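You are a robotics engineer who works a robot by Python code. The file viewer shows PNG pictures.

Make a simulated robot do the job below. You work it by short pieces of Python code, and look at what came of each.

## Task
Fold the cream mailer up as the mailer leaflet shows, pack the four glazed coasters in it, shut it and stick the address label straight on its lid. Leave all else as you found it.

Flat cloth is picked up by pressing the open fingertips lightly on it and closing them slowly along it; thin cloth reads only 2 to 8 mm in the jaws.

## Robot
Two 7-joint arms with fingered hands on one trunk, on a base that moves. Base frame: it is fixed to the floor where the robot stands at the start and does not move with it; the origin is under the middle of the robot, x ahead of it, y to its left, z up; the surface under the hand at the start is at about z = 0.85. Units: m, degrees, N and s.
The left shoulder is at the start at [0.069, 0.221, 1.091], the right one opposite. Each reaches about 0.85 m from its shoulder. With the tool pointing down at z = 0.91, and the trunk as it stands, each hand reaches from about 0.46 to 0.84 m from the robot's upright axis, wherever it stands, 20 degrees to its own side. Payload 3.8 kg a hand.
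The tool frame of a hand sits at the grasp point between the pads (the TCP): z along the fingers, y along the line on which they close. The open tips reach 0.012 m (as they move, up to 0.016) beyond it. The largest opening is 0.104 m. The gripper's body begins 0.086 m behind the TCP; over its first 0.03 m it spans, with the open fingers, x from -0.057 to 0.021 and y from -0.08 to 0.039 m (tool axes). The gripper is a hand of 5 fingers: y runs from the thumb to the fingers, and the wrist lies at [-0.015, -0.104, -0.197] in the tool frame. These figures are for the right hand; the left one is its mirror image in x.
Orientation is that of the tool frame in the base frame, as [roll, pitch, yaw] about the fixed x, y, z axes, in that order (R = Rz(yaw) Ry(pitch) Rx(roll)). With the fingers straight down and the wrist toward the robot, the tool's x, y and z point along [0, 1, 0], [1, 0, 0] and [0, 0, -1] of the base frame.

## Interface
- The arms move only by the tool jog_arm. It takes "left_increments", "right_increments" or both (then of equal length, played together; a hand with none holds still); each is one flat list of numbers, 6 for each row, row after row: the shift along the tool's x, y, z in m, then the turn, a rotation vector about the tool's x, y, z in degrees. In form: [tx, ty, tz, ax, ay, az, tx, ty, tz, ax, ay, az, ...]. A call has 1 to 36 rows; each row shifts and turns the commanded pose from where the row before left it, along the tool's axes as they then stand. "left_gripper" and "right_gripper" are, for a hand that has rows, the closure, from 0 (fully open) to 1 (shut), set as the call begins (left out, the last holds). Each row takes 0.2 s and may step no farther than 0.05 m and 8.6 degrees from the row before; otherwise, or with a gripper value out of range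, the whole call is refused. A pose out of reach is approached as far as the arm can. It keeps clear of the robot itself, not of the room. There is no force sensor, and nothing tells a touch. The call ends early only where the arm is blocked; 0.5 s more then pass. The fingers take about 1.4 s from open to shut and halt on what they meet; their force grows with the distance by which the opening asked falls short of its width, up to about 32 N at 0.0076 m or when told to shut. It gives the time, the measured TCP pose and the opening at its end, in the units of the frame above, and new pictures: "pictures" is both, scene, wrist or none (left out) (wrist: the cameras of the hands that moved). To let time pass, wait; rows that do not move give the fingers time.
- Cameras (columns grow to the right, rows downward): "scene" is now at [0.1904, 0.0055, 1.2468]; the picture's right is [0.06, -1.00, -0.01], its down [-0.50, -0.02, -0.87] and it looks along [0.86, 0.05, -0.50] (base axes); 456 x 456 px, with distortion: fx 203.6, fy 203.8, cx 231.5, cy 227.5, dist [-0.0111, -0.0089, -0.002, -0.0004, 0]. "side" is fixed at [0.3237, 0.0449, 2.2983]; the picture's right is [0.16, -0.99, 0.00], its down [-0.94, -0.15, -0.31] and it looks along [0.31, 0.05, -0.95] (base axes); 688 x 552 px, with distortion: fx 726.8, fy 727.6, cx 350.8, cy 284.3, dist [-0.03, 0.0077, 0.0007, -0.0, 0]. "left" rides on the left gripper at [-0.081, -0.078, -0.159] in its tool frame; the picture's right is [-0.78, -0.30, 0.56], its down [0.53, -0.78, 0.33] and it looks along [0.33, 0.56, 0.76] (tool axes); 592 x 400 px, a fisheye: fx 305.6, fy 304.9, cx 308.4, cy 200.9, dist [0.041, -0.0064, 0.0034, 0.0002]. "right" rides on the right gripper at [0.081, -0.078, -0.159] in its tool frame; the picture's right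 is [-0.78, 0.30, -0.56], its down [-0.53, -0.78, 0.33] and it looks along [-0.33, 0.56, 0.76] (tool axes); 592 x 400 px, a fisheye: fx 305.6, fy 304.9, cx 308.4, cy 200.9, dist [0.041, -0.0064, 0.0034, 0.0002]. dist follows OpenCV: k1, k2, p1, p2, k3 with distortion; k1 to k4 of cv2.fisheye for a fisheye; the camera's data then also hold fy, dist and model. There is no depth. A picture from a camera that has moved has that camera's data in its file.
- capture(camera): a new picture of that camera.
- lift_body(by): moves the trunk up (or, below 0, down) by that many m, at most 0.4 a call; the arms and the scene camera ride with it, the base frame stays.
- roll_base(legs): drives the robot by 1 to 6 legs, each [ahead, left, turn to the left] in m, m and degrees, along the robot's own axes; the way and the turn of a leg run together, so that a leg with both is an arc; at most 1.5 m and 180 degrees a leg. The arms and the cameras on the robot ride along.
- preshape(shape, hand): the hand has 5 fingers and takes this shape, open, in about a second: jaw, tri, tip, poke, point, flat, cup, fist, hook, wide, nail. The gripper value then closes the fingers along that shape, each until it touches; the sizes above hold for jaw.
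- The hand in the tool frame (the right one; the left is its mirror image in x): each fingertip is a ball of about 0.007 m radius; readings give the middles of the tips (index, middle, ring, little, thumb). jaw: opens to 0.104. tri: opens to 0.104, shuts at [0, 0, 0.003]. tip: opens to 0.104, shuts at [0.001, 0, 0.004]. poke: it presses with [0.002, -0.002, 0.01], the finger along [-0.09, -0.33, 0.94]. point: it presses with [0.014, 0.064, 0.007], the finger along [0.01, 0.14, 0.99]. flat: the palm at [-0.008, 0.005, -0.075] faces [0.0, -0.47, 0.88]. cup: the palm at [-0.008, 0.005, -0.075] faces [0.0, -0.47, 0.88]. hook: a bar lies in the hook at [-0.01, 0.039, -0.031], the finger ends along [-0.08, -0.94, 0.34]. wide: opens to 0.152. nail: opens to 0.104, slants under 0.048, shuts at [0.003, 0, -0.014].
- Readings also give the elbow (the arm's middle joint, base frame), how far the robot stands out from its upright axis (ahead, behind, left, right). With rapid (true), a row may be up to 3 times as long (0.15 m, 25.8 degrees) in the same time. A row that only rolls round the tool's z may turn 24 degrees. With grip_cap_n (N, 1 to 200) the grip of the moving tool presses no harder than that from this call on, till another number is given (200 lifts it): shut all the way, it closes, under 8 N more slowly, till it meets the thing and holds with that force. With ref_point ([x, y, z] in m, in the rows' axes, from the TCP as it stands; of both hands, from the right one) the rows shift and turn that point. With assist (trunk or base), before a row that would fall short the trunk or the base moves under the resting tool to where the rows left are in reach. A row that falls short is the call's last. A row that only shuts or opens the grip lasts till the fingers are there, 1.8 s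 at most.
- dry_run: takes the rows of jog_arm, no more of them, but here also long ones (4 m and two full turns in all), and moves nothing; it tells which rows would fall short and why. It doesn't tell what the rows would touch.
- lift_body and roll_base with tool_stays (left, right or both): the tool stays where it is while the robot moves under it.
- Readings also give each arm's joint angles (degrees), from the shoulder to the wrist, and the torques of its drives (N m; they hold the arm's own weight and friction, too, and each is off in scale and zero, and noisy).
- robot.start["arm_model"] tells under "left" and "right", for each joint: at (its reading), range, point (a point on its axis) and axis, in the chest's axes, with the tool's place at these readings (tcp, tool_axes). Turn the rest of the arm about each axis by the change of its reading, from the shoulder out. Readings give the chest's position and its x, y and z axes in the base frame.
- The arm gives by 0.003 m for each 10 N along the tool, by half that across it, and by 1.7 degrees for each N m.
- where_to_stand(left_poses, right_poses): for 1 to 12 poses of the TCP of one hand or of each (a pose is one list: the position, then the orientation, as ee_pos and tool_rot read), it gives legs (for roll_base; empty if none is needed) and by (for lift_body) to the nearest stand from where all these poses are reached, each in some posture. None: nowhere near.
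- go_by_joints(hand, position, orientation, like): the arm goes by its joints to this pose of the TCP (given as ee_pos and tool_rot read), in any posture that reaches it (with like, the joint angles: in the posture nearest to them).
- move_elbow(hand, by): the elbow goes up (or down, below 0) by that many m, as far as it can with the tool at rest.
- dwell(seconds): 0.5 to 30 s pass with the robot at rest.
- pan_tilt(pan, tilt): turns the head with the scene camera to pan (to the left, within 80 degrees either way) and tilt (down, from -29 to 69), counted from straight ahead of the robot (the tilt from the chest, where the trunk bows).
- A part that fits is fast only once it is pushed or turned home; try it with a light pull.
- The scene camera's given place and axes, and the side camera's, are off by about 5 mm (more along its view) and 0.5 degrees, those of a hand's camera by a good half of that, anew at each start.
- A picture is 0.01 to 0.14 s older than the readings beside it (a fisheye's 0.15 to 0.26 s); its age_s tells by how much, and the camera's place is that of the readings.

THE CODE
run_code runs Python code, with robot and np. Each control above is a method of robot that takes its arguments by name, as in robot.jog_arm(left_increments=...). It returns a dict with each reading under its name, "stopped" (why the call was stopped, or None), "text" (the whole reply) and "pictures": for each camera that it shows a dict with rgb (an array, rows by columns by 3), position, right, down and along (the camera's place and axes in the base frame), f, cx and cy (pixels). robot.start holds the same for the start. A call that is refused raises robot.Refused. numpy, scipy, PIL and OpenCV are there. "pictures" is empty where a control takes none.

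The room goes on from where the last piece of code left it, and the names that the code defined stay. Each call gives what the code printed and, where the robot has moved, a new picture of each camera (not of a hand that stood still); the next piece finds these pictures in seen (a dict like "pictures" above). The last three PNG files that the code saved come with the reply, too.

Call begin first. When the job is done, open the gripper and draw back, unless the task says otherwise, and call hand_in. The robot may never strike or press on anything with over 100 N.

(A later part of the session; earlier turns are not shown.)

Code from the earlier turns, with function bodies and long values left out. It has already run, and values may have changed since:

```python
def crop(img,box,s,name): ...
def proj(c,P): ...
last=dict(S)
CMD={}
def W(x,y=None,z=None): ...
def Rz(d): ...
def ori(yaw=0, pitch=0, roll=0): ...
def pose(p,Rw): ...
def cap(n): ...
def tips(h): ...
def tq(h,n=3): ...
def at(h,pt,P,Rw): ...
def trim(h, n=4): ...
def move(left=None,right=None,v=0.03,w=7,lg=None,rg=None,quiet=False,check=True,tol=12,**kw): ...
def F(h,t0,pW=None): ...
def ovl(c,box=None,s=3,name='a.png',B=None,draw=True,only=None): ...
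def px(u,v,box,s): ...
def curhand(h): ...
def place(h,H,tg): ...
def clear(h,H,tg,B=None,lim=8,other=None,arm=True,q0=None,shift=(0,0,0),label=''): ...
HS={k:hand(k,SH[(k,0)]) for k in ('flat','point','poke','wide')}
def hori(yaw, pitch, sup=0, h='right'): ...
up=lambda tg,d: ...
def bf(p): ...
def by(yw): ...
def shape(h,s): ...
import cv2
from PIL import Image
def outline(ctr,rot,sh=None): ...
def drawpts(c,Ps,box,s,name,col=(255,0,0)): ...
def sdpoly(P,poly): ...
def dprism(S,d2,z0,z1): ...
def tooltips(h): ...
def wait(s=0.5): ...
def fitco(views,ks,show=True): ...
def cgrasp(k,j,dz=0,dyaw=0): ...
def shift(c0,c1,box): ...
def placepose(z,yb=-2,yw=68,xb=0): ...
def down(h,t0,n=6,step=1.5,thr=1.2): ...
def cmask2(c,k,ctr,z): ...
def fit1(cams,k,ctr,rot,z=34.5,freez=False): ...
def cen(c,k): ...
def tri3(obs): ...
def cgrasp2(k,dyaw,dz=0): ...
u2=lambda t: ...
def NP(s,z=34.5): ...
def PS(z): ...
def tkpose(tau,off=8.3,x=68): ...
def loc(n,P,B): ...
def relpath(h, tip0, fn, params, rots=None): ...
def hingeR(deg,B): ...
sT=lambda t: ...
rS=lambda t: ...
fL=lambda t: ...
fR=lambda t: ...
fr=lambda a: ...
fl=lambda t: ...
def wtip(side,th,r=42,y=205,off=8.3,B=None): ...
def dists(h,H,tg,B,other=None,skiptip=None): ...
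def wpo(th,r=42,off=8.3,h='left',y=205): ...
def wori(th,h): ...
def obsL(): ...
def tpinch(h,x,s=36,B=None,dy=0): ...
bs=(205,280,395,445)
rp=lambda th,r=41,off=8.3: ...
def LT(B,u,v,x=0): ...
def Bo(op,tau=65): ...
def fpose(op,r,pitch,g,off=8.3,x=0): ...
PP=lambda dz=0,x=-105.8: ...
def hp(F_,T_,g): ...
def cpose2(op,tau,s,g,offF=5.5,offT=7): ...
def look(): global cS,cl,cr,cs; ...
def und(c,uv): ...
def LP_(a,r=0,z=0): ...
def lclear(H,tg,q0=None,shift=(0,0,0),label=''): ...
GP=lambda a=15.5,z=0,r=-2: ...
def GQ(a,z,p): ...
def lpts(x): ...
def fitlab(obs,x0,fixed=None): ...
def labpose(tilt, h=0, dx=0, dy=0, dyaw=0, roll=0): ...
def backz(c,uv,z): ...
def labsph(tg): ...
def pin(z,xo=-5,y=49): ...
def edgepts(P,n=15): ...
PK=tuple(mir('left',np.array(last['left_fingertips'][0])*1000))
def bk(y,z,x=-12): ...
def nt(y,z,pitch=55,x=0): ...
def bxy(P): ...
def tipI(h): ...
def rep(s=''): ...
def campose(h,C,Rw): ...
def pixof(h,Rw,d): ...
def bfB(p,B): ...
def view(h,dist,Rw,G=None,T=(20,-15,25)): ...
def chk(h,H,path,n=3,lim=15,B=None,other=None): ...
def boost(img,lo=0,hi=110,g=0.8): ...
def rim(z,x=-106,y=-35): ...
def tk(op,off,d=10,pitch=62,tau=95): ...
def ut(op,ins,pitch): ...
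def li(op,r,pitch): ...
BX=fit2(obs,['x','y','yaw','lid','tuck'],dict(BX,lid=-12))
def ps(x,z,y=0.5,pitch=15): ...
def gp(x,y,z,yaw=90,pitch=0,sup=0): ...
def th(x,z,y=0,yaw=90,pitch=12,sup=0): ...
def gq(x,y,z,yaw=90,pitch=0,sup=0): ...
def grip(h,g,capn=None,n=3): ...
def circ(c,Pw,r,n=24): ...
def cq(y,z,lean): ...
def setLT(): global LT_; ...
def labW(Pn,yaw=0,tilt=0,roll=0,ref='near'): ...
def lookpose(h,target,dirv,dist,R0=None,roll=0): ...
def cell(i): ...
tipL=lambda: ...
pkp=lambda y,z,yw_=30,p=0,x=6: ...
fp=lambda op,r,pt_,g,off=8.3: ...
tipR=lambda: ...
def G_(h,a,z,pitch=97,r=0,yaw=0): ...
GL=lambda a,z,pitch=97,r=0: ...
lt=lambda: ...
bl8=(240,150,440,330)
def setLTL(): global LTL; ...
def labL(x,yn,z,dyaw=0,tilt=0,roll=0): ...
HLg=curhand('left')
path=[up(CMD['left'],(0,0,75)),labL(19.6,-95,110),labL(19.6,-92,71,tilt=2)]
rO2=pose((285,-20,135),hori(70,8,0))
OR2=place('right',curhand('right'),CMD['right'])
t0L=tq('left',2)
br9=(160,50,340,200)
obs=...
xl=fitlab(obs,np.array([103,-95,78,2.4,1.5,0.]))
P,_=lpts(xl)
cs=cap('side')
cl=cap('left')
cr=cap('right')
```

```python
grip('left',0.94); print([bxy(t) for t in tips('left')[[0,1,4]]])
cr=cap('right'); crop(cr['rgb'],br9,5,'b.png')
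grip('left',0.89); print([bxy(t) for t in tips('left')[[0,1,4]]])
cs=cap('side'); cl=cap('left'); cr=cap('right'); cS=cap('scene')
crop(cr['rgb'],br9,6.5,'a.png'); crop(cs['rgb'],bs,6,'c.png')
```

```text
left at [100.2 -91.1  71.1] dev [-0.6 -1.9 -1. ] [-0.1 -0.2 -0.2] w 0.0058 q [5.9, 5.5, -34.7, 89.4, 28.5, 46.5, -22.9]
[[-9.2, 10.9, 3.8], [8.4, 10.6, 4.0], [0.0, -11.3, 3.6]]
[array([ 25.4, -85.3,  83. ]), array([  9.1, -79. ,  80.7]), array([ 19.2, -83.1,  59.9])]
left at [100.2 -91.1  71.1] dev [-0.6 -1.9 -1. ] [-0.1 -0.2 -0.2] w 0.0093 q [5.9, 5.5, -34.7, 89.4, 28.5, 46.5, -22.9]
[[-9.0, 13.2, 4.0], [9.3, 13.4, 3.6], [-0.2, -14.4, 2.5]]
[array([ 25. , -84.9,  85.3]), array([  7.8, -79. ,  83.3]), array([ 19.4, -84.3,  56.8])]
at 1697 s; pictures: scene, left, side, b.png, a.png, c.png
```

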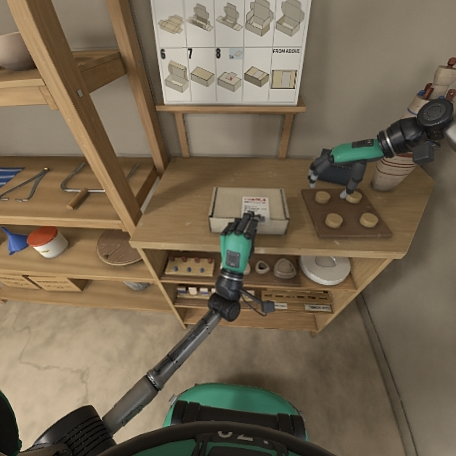

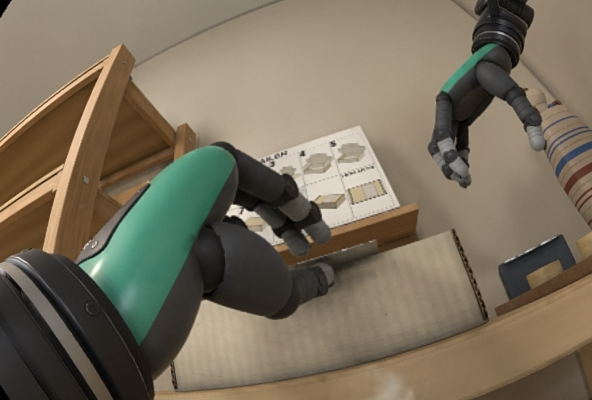

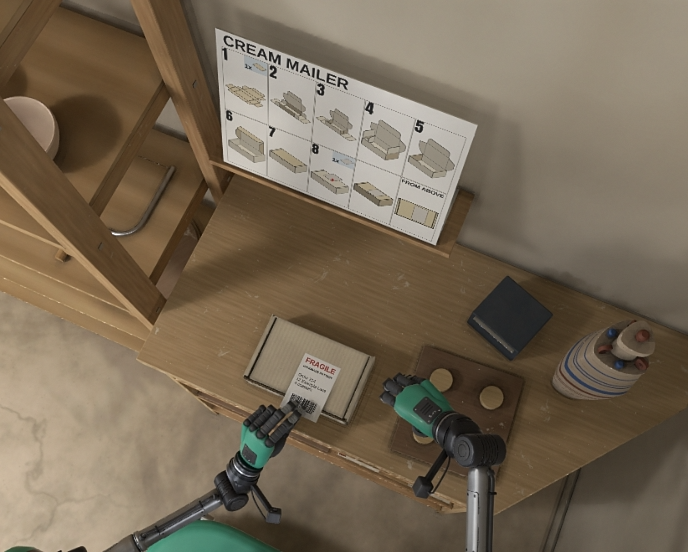

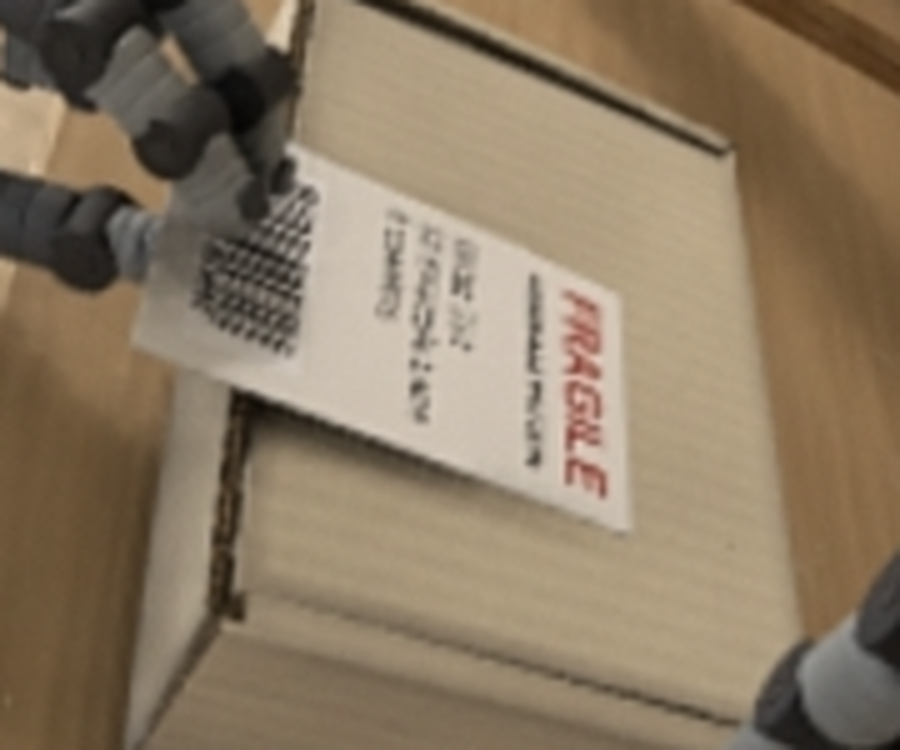

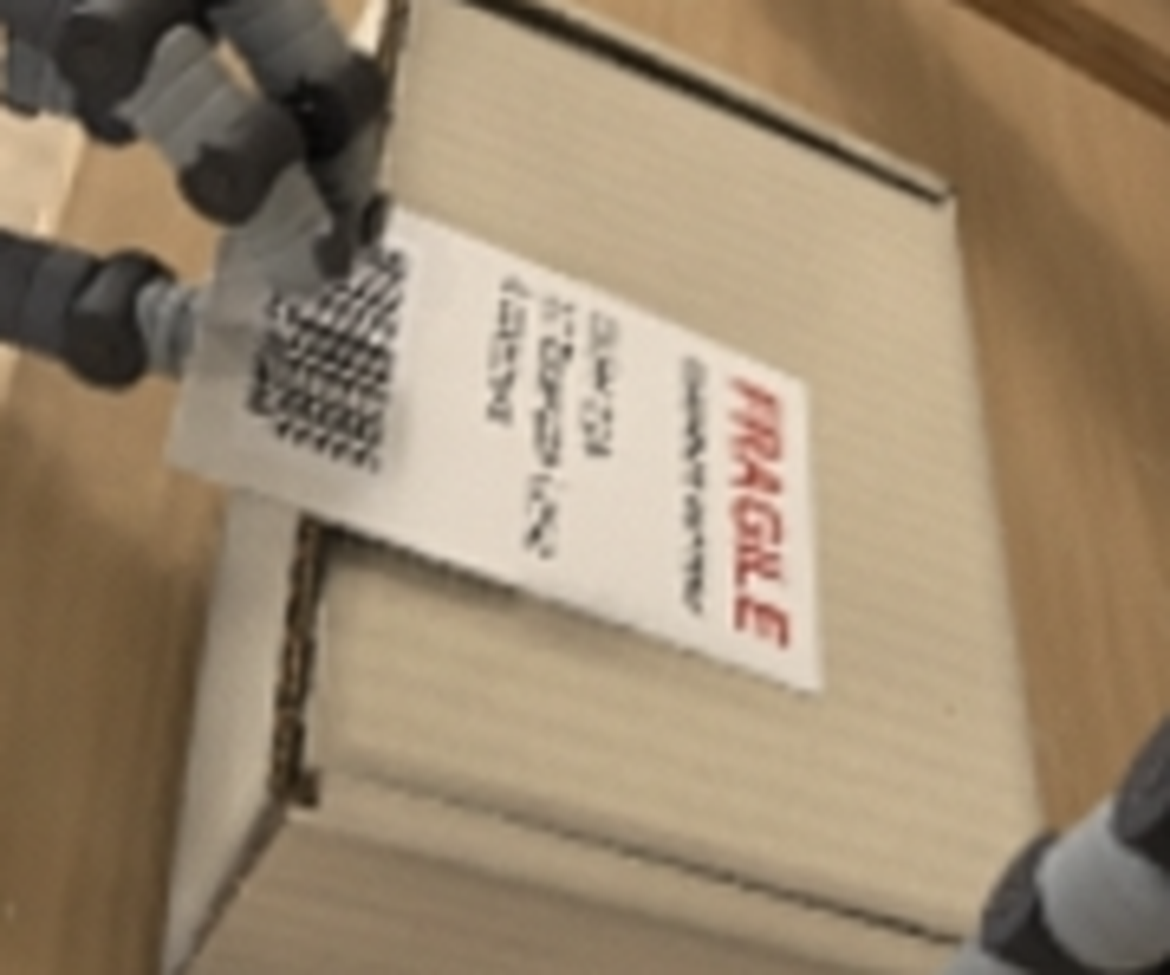

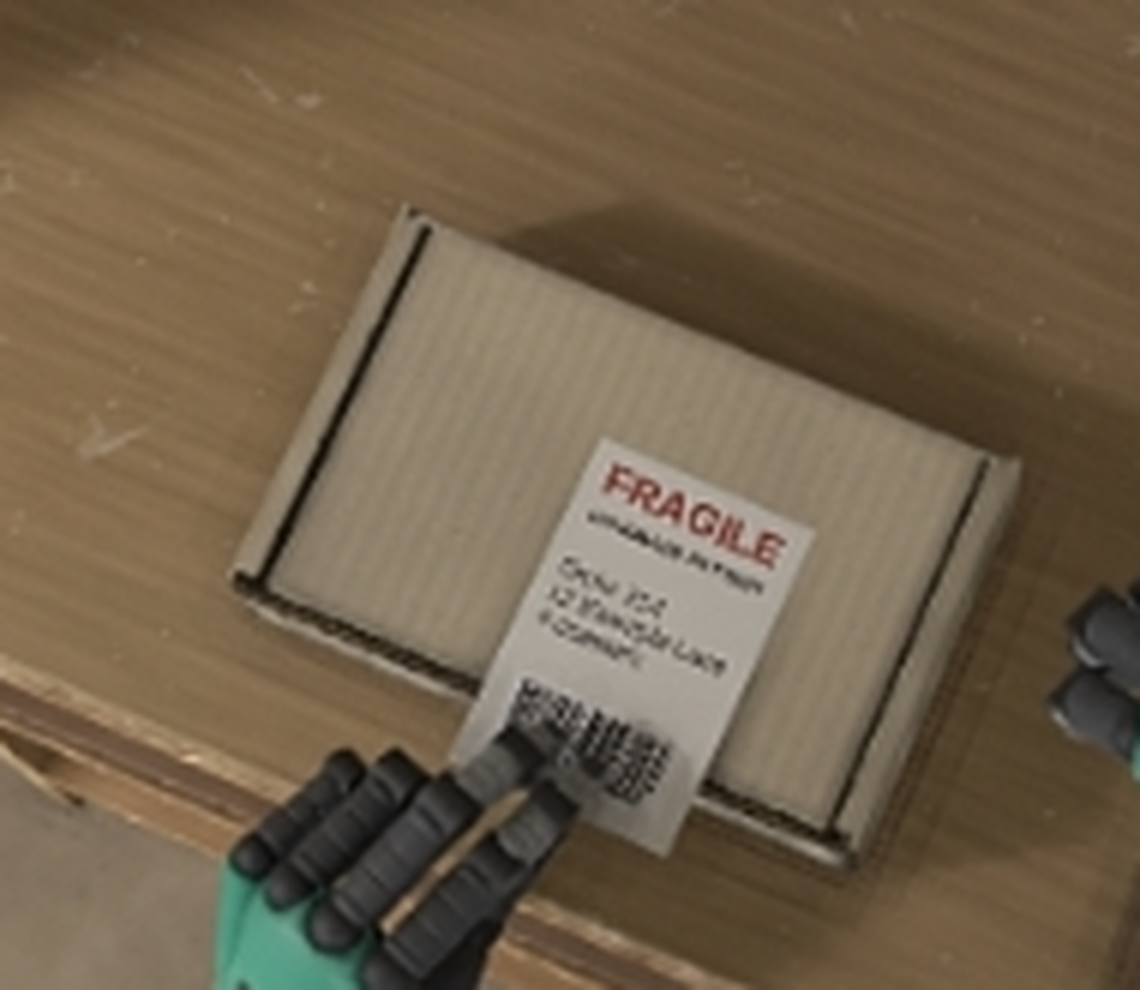

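```python
grip('left',0.8)
move(left=[up(CMD['left'],(0,-25,-2)),up(CMD['left'],(0,-60,0))],v=0.008)
rO3=pose((250,-30,110),hori(70,5,0))
chk('right',curhand('right'),[rO3],n=1,lim=45)
move(right=rO3,v=0.02); trim('right',3)
cs=cap('side'); cl=cap('left'); cr=cap('right'); cS=cap('scene')
br9=(140,30,350,220)
crop(cr['rgb'],br9,5.5,'a.png'); crop(cs['rgb'],bs,6,'c.png')
pkL=lambda x,y,z,p=68,yw_=-15: at('left',PK,bf((x,y,z)),ori(by(yw_),p))
for p in (55,62,68,75):
    clear('left',HS['poke'],pkL(0,-70,67,p),BX,lim=30,label=str(p)); clear('left',HS['poke'],pkL(0,-60,70,p),BX,lim=30,label=str(p))
```

```text
left at [100.2 -91.1  71.1] dev [-0.6 -1.9 -1. ] [-0.1 -0.2 -0.2] w 0.0189 q [5.9, 5.5, -34.7, 89.4, 28.5, 46.5, -22.9]
[[-9.5, 17.7, 3.9], [8.9, 16.6, 4.1], [0.0, -17.5, 3.2]]
left at [ 100.8 -150.4   70.9] dev [ 0.1 -1.2 -1.2] [-0.1 -0.2 -0.2] w 0.0189 q [-3.9, 8.0, -36.4, 98.6, 26.7, 47.8, -25.9]
 r [250, -30, 110] q[77, 46, -63, 80, 103, -68, -44] sideR/i 40; brR/i 40; inR/i 43
right at [247.3 -30.7 108.1] dev [-2.7 -0.7 -1.9] [-0.1  0.1 -0. ] w 0.0658 q [76.5, 46.2, -62.5, 80.2, 102.2, -67.9, -44.4]
right trim [-1.3  0.5 -1.8] [-0.   0.1 -0.1]
55 l [81, -78, 69] q[-10, -20, -17, 116, 7, -13, -31] front/i 1; lid/i 2; tuck/i 2
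55 l [80, -68, 72] q[-7, -21, -16, 114, 7, -14, -30] front/i 5; lid/i 1; tuck/i 1
62 l [81, -78, 69] q[-9, -14, -18, 112, 16, -2, -34] front/i 1; lid/i 2; tuck/i 2
62 l [80, -68, 72] q[-7, -15, -17, 111, 16, -3, -34] front/i 5; lid/i 1; tuck/i 1
68 l [81, -78, 69] q[-6, -8, -21, 108, 24, 9, -36] front/i 2; lid/i 2; tuck/i 2
68 l [80, -68, 72] q[-5, -8, -20, 107, 23, 8, -36] front/i 5; lid/i 1; tuck/i 1
75 l [81, -78, 68] q[-3, 0, -25, 103, 28, 21, -36] TABLE/t 30; front/i 2; lid/i 2; tuck/i 2
75 l [80, -68, 71] q[-1, -1, -25, 102, 29, 21, -35] TABLE/t 30; front/i 5; lid/i 1; tuck/i 1
at 1705 s; pictures: scene, right, left, side, a.png, c.png
```

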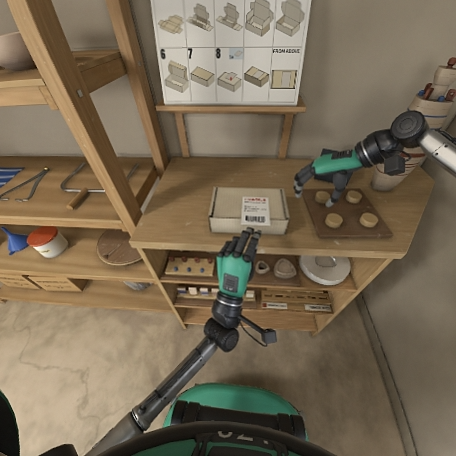

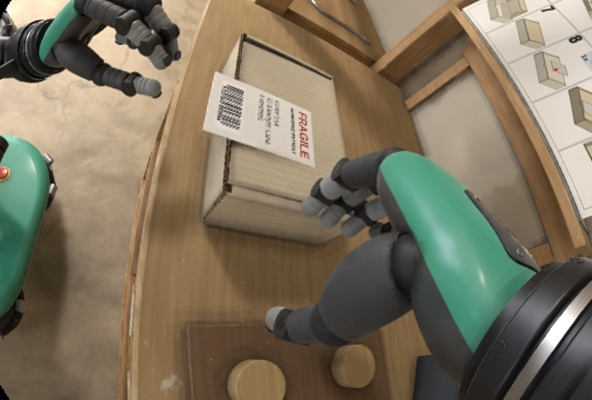

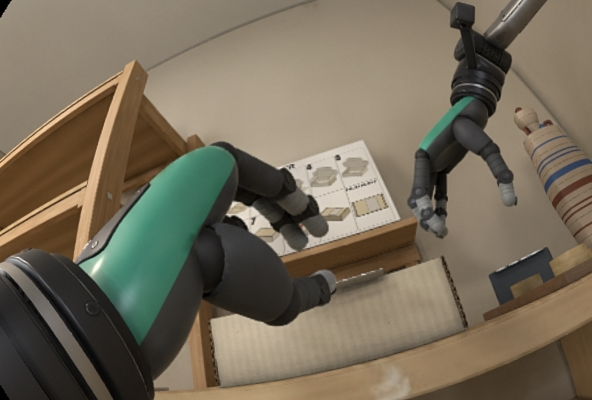

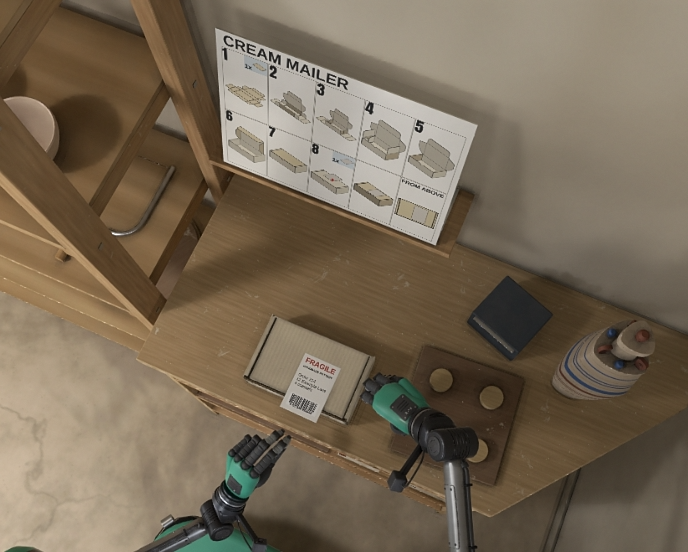

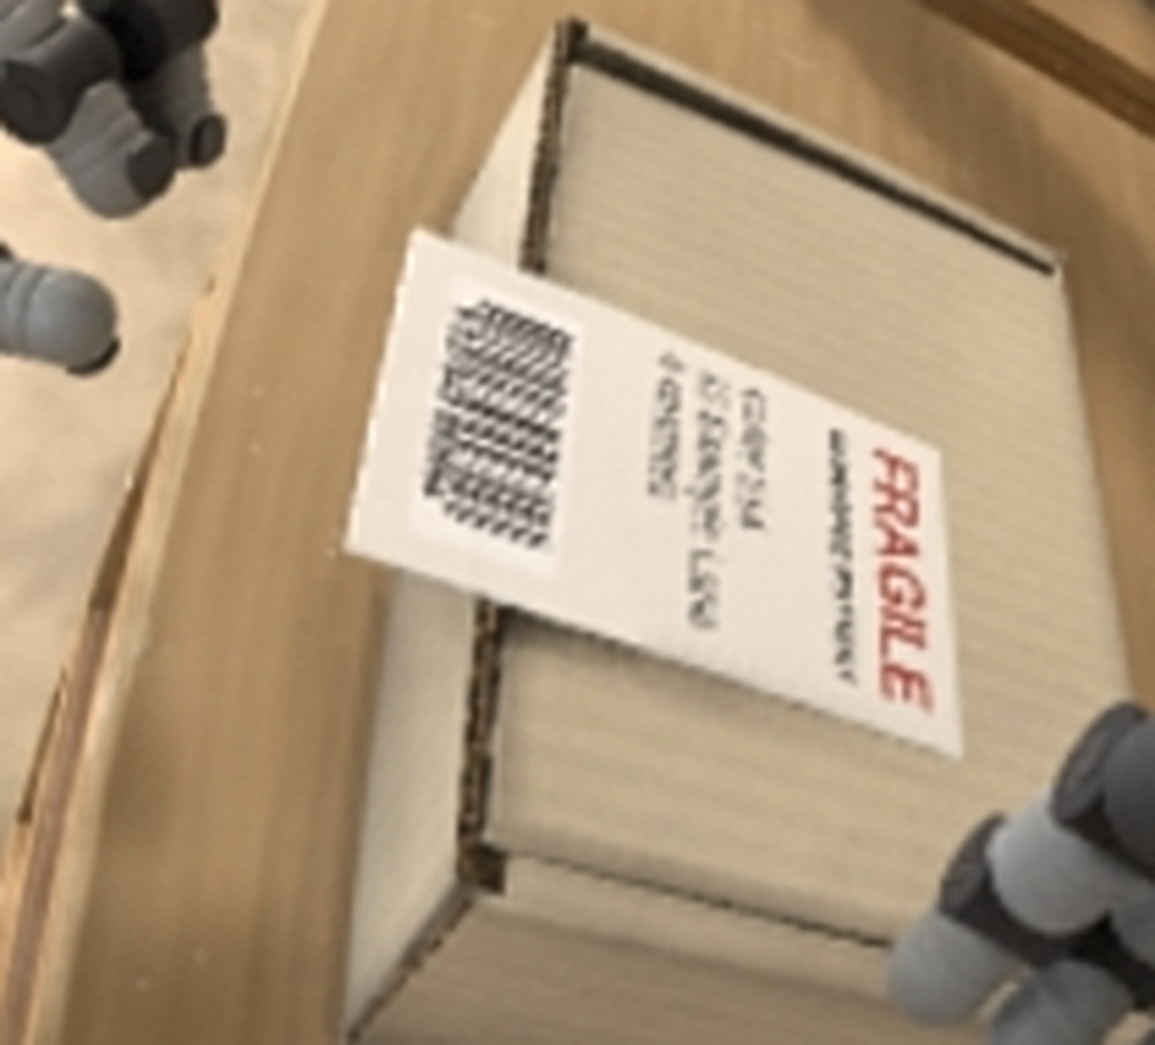

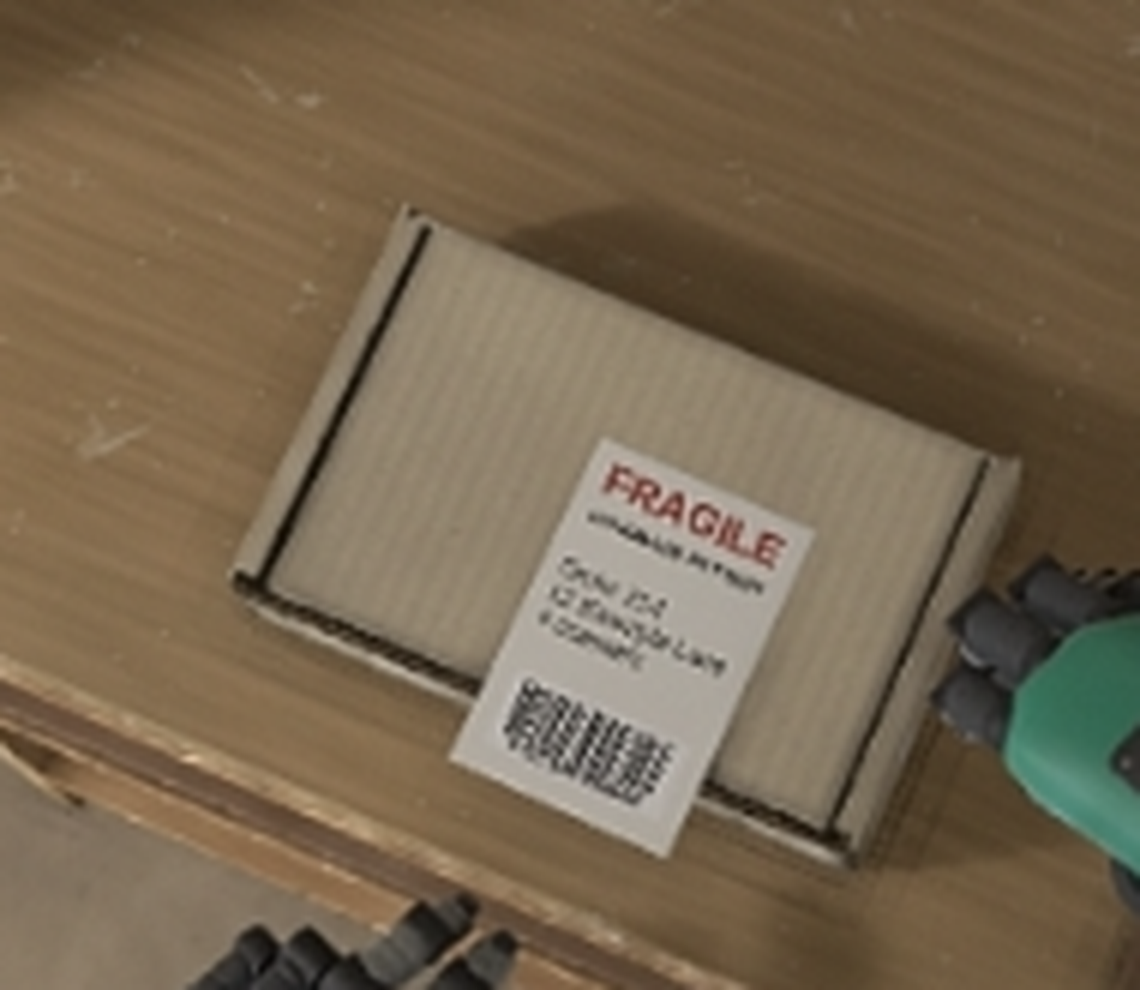

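```python
def rect(c,name=None,z=66,s=5,xr=(-120,120),yr=(-100,80),grid=True):
    X,Y=np.meshgrid(np.arange(xr[0],xr[1],1/s)+.5/s,np.arange(yr[1],yr[0],-1/s)-.5/s)
    Pb=np.stack([X,Y,np.full_like(X,z)],-1).reshape(-1,3); PW=Pb@Rz(BX['yaw']).T+[BX['x'],BX['y'],0]
    uv=np.array(proj(c,W(PW))).reshape(X.shape+(2,)).astype('f4')
    im=cv2.remap(c['rgb'],uv[...,0],uv[...,1],cv2.INTER_CUBIC)
    if name:
        o=im.copy()
        if grid:
            for x in range(xr[0],xr[1],10):
                for y in range(yr[0],yr[1],10): cv2.circle(o,(int((x-xr[0])*s),int((yr[1]-y)*s)),3 if x%50==0 and y%50==0 else 1,(0,80,255),-1)
        Image.fromarray(o).save(name)
    return im
rect(cr,'a.png'); rect(cs,'b.png')
obs=[(cr,'FR',px(342,550,br9,5.5)),(cr,'BR',px(963,760,br9,5.5)),(cr,'BL',px(940,445,br9,5.5)),(cr,'FL',px(415,226,br9,5.5)),
(cs,'BL',px(602,436,bs,6)),(cs,'BR',px(815,528,bs,6)),(cs,'FR',px(667,858,bs,6)),(cs,'FL',px(448,758,bs,6))]
xl=fitlab(obs,np.array([103,-97,68,2.4,1.5,0.])); P,_=lpts(xl); print({k:bxy(P[k]).tolist() for k in P})
```

```text
x,y,z,yaw,tilt,roll [103.4 -96.2  66.6   1.5   0.1   0.6] [[-0.3, -0.0], [-0.1, -0.1], [0.1, 0.3], [-0.8, -0.5], [0.1, -0.9], [0.5, -0.4], [0.3, -0.4], [0.2, -0.3]]
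{'FL': [-18.5, -90.6, 66.9], 'FR': [58.0, -91.9, 66.2], 'BR': [59.9, 23.0, 66.0], 'BL': [-16.5, 24.4, 66.7]}
at 1705 s; pictures: a.png, b.png
```

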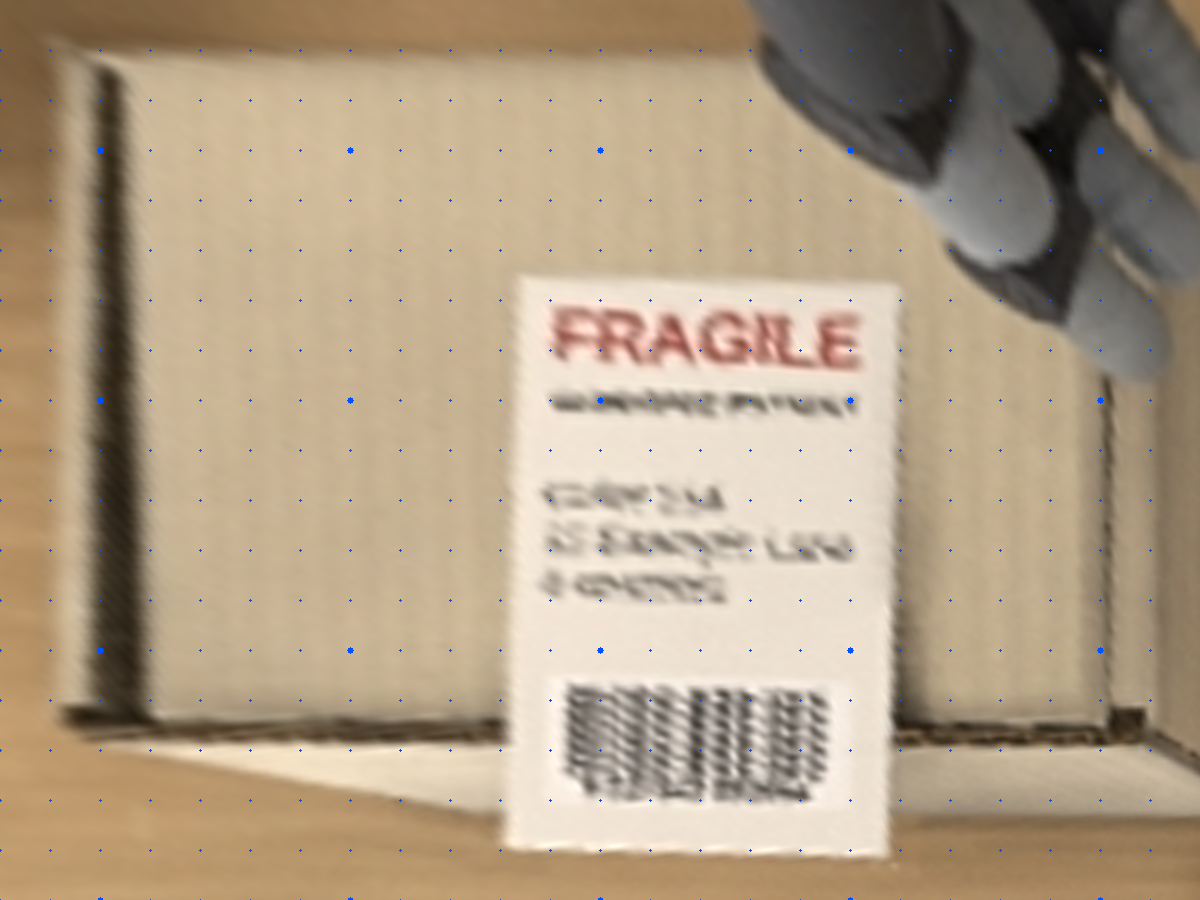

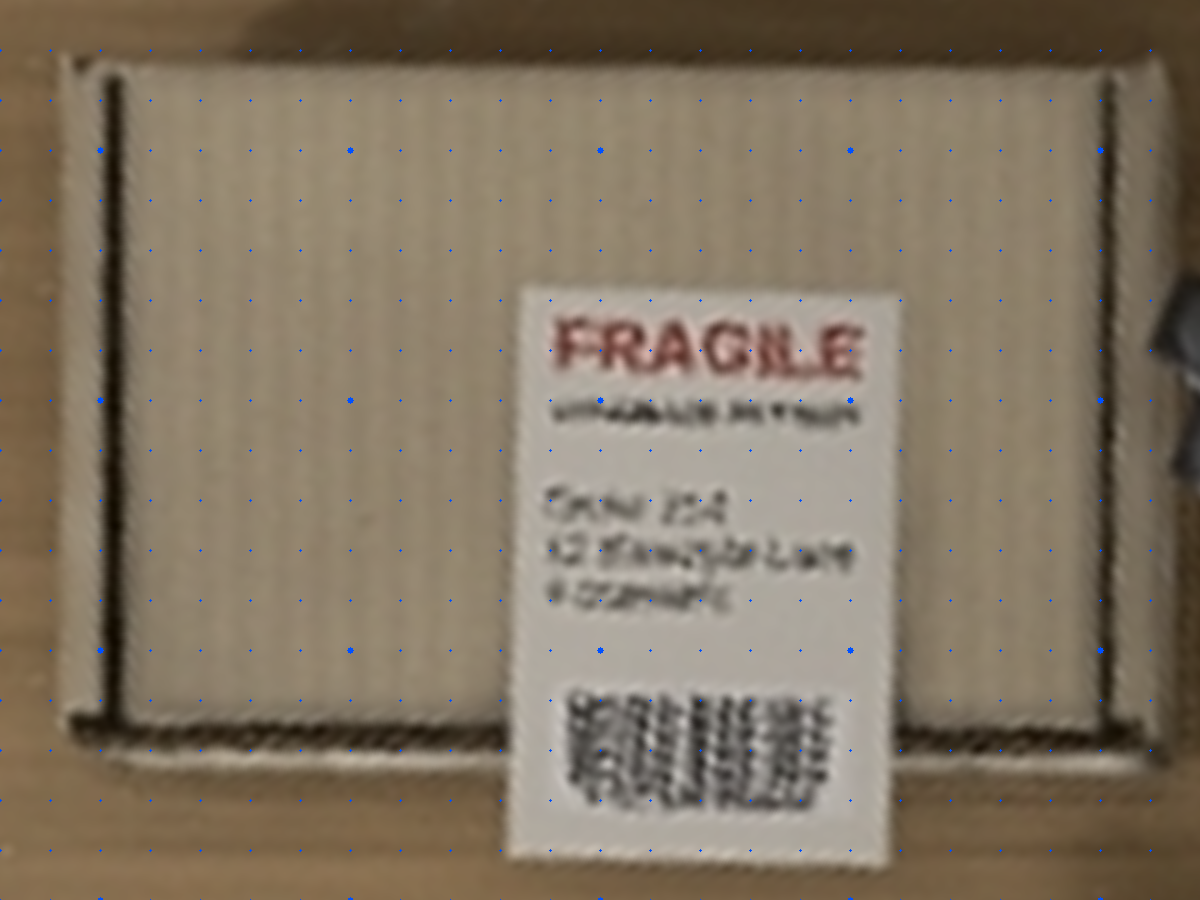

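```python
shape('left','poke')
move(left=pkL(33,-135,68),v=0.02,w=5); trim('left',4)
move(left=pkL(33,-104,68),v=0.008); wait(0.5); t0L=tq('left',2); print(bxy(tipI('left')),np.round(np.array(last['left_fingertips'][0])*1000,1))
move(left=pkL(34,-89,68),v=0.001); wait(0.5); print(bxy(tipI('left')),F('left',t0L,tipI('left')))
cs=cap('side'); cl=cap('left'); cr=cap('right'); cS=cap('scene')
rect(cr,'a.png'); rect(cs,'b.png'); crop(cr['rgb'],br9,5.5,'c.png')
```

```text
left at [ 116.  -141.6   68.4] dev [-0.5  0.  -1.4] [-0.  -0.1 -0.4] w 0.0 q [-3.3, 11.7, -42.0, 114.5, 77.3, 31.0, -82.3]
left trim [-0.8  0.1 -0.6] [-0.  -0.2  0.1]
left at [ 115.7 -110.1   69.2] dev [ 0.6  0.5 -0.6] [-0.  -0.2  0.1] w 0.0 q [3.1, 11.5, -42.3, 109.9, 82.3, 32.0, -83.2]
[  34.1 -103.5   68.4] [-2.   0.3  3.3]
left at [115.9 -94.6  68.8] dev [ 0.4  1.  -1. ] [-0.1 -0.1  0.2] w 0.0 q [7.4, 13.0, -44.0, 107.8, 85.9, 34.0, -83.4]
[ 35.  -87.8  67.8] [-0.6 -1.9 -0.2]
at 1719 s; pictures: scene, left, side, a.png, b.png, c.png
```

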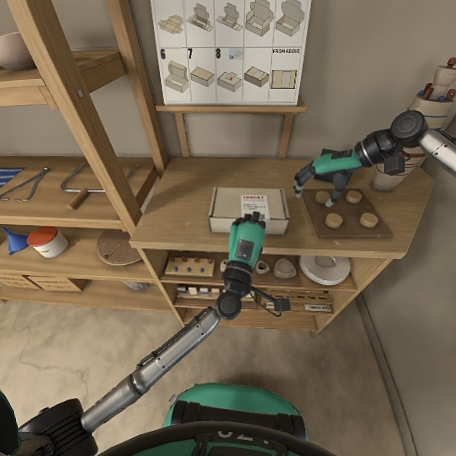

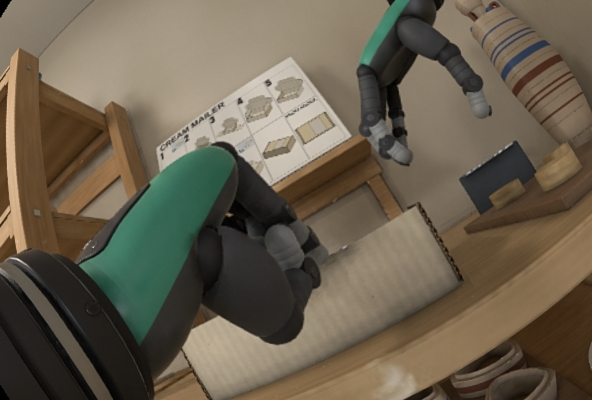

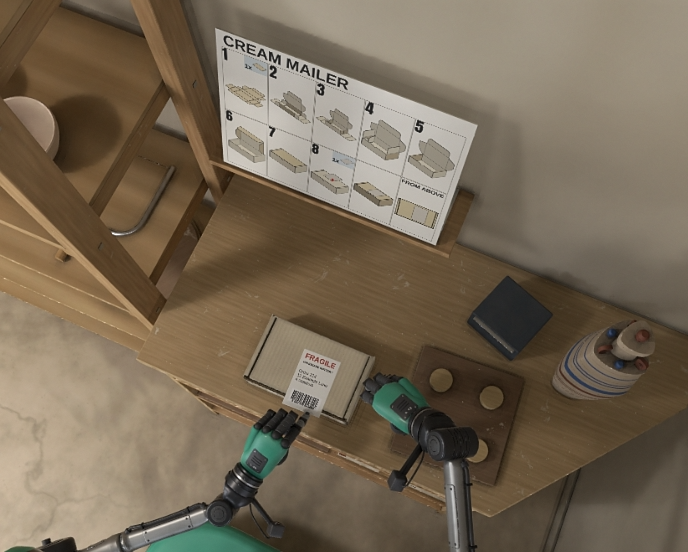

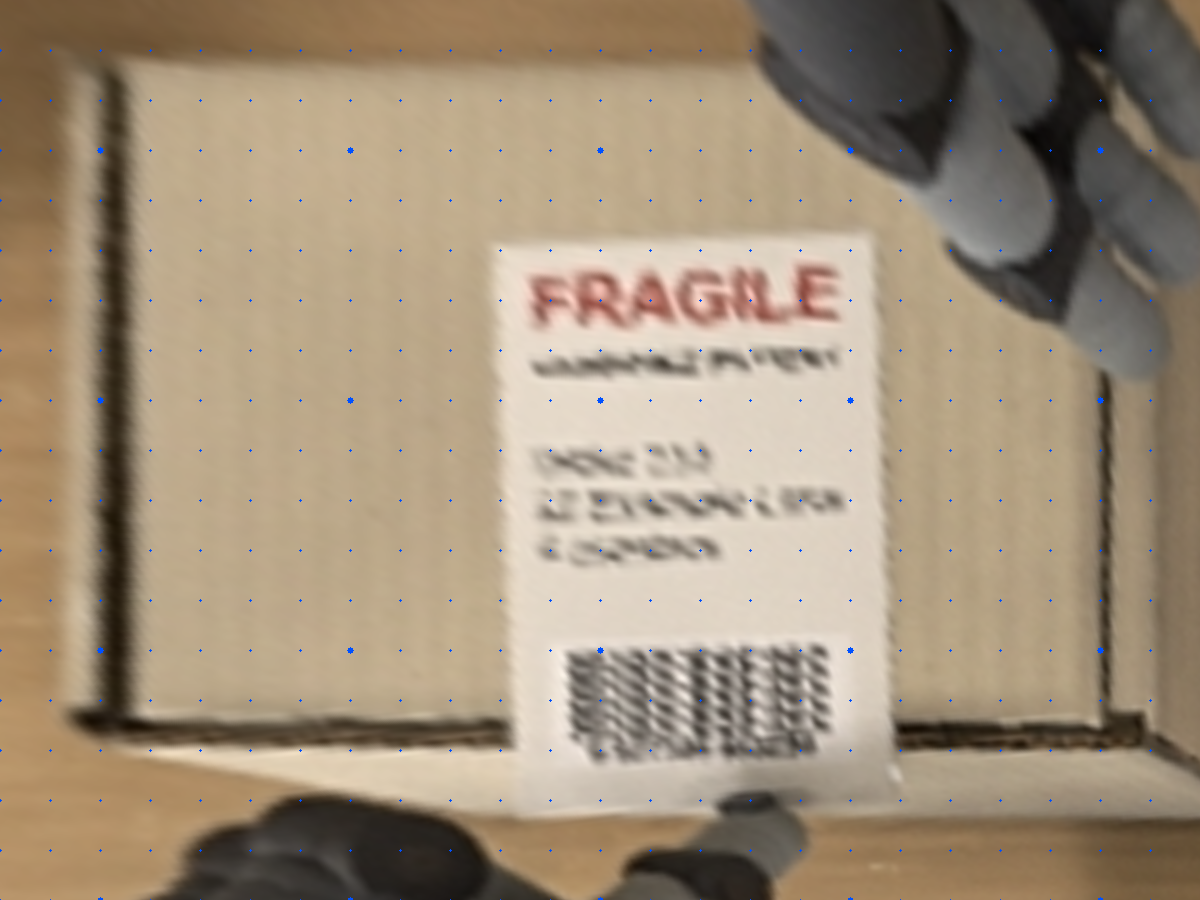

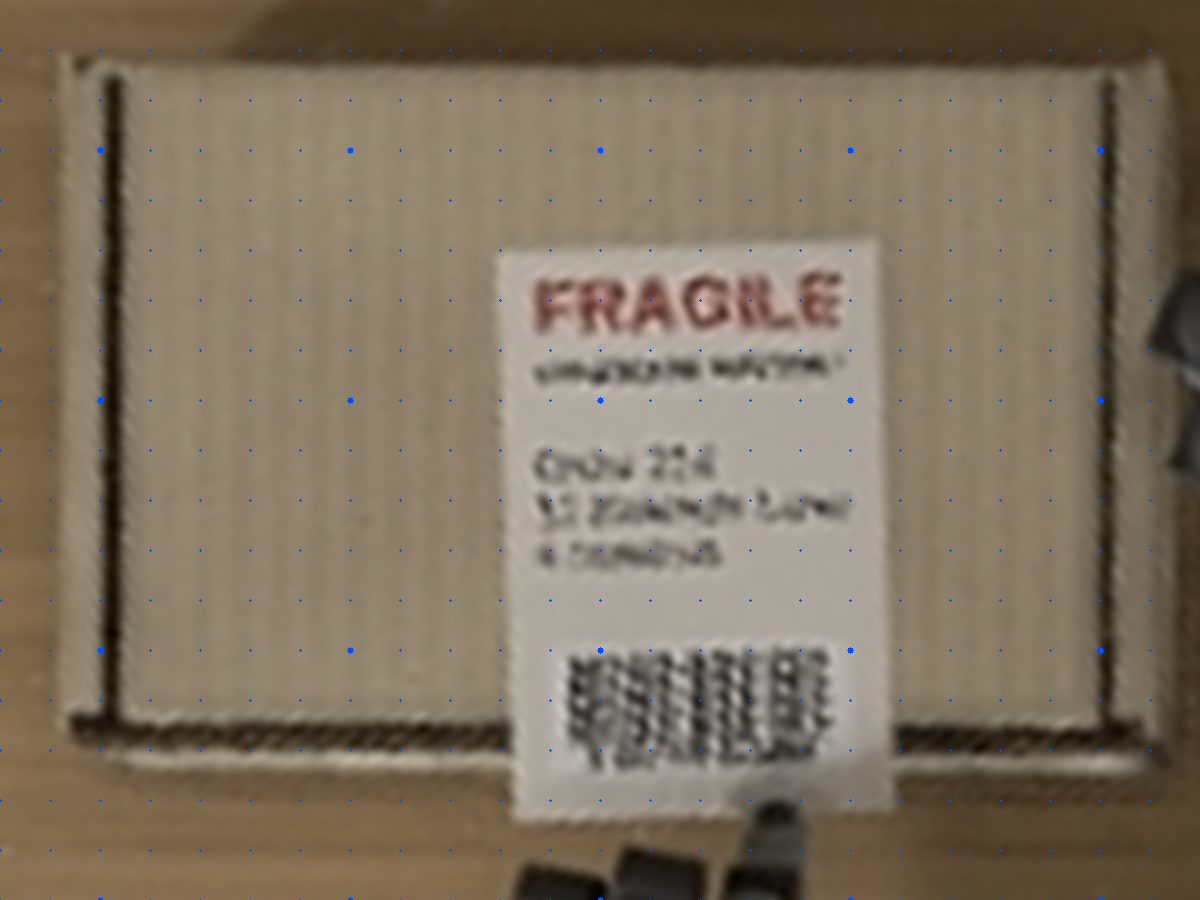

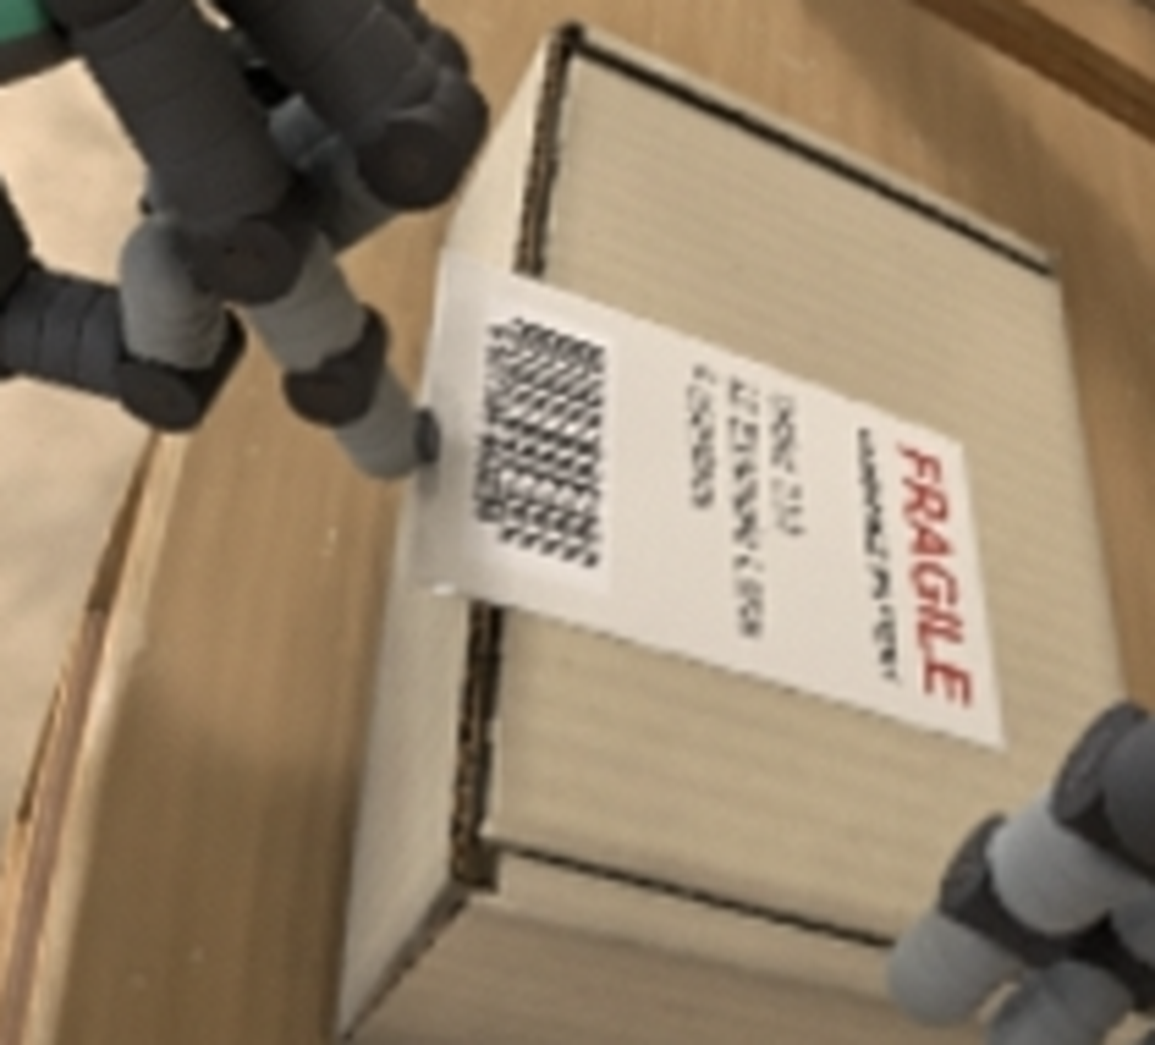

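```python
cr1=cr
move(left=pkL(34,-97,68),v=0.002); wait(0.5); cr2=cap('right')
wait(15); cr=cap('right'); cs=cap('side')
bz=(200,25,340,200)
im=np.hstack([np.array(Image.fromarray(c['rgb']).crop(bz).resize((560,700),Image.LANCZOS)) for c in (cr1,cr2,cr)]); Image.fromarray(im).save('a.png')
rect(cs,'b.png')
```

```text
left at [ 115.3 -103.4   69.3] dev [-0.5  0.2 -0.5] [-0.  -0.2  0.1] w 0.0 q [6.4, 13.3, -44.3, 108.9, 85.5, 34.4, -83.7]
at 1736 s; pictures: scene, left, side, a.png, b.png
```

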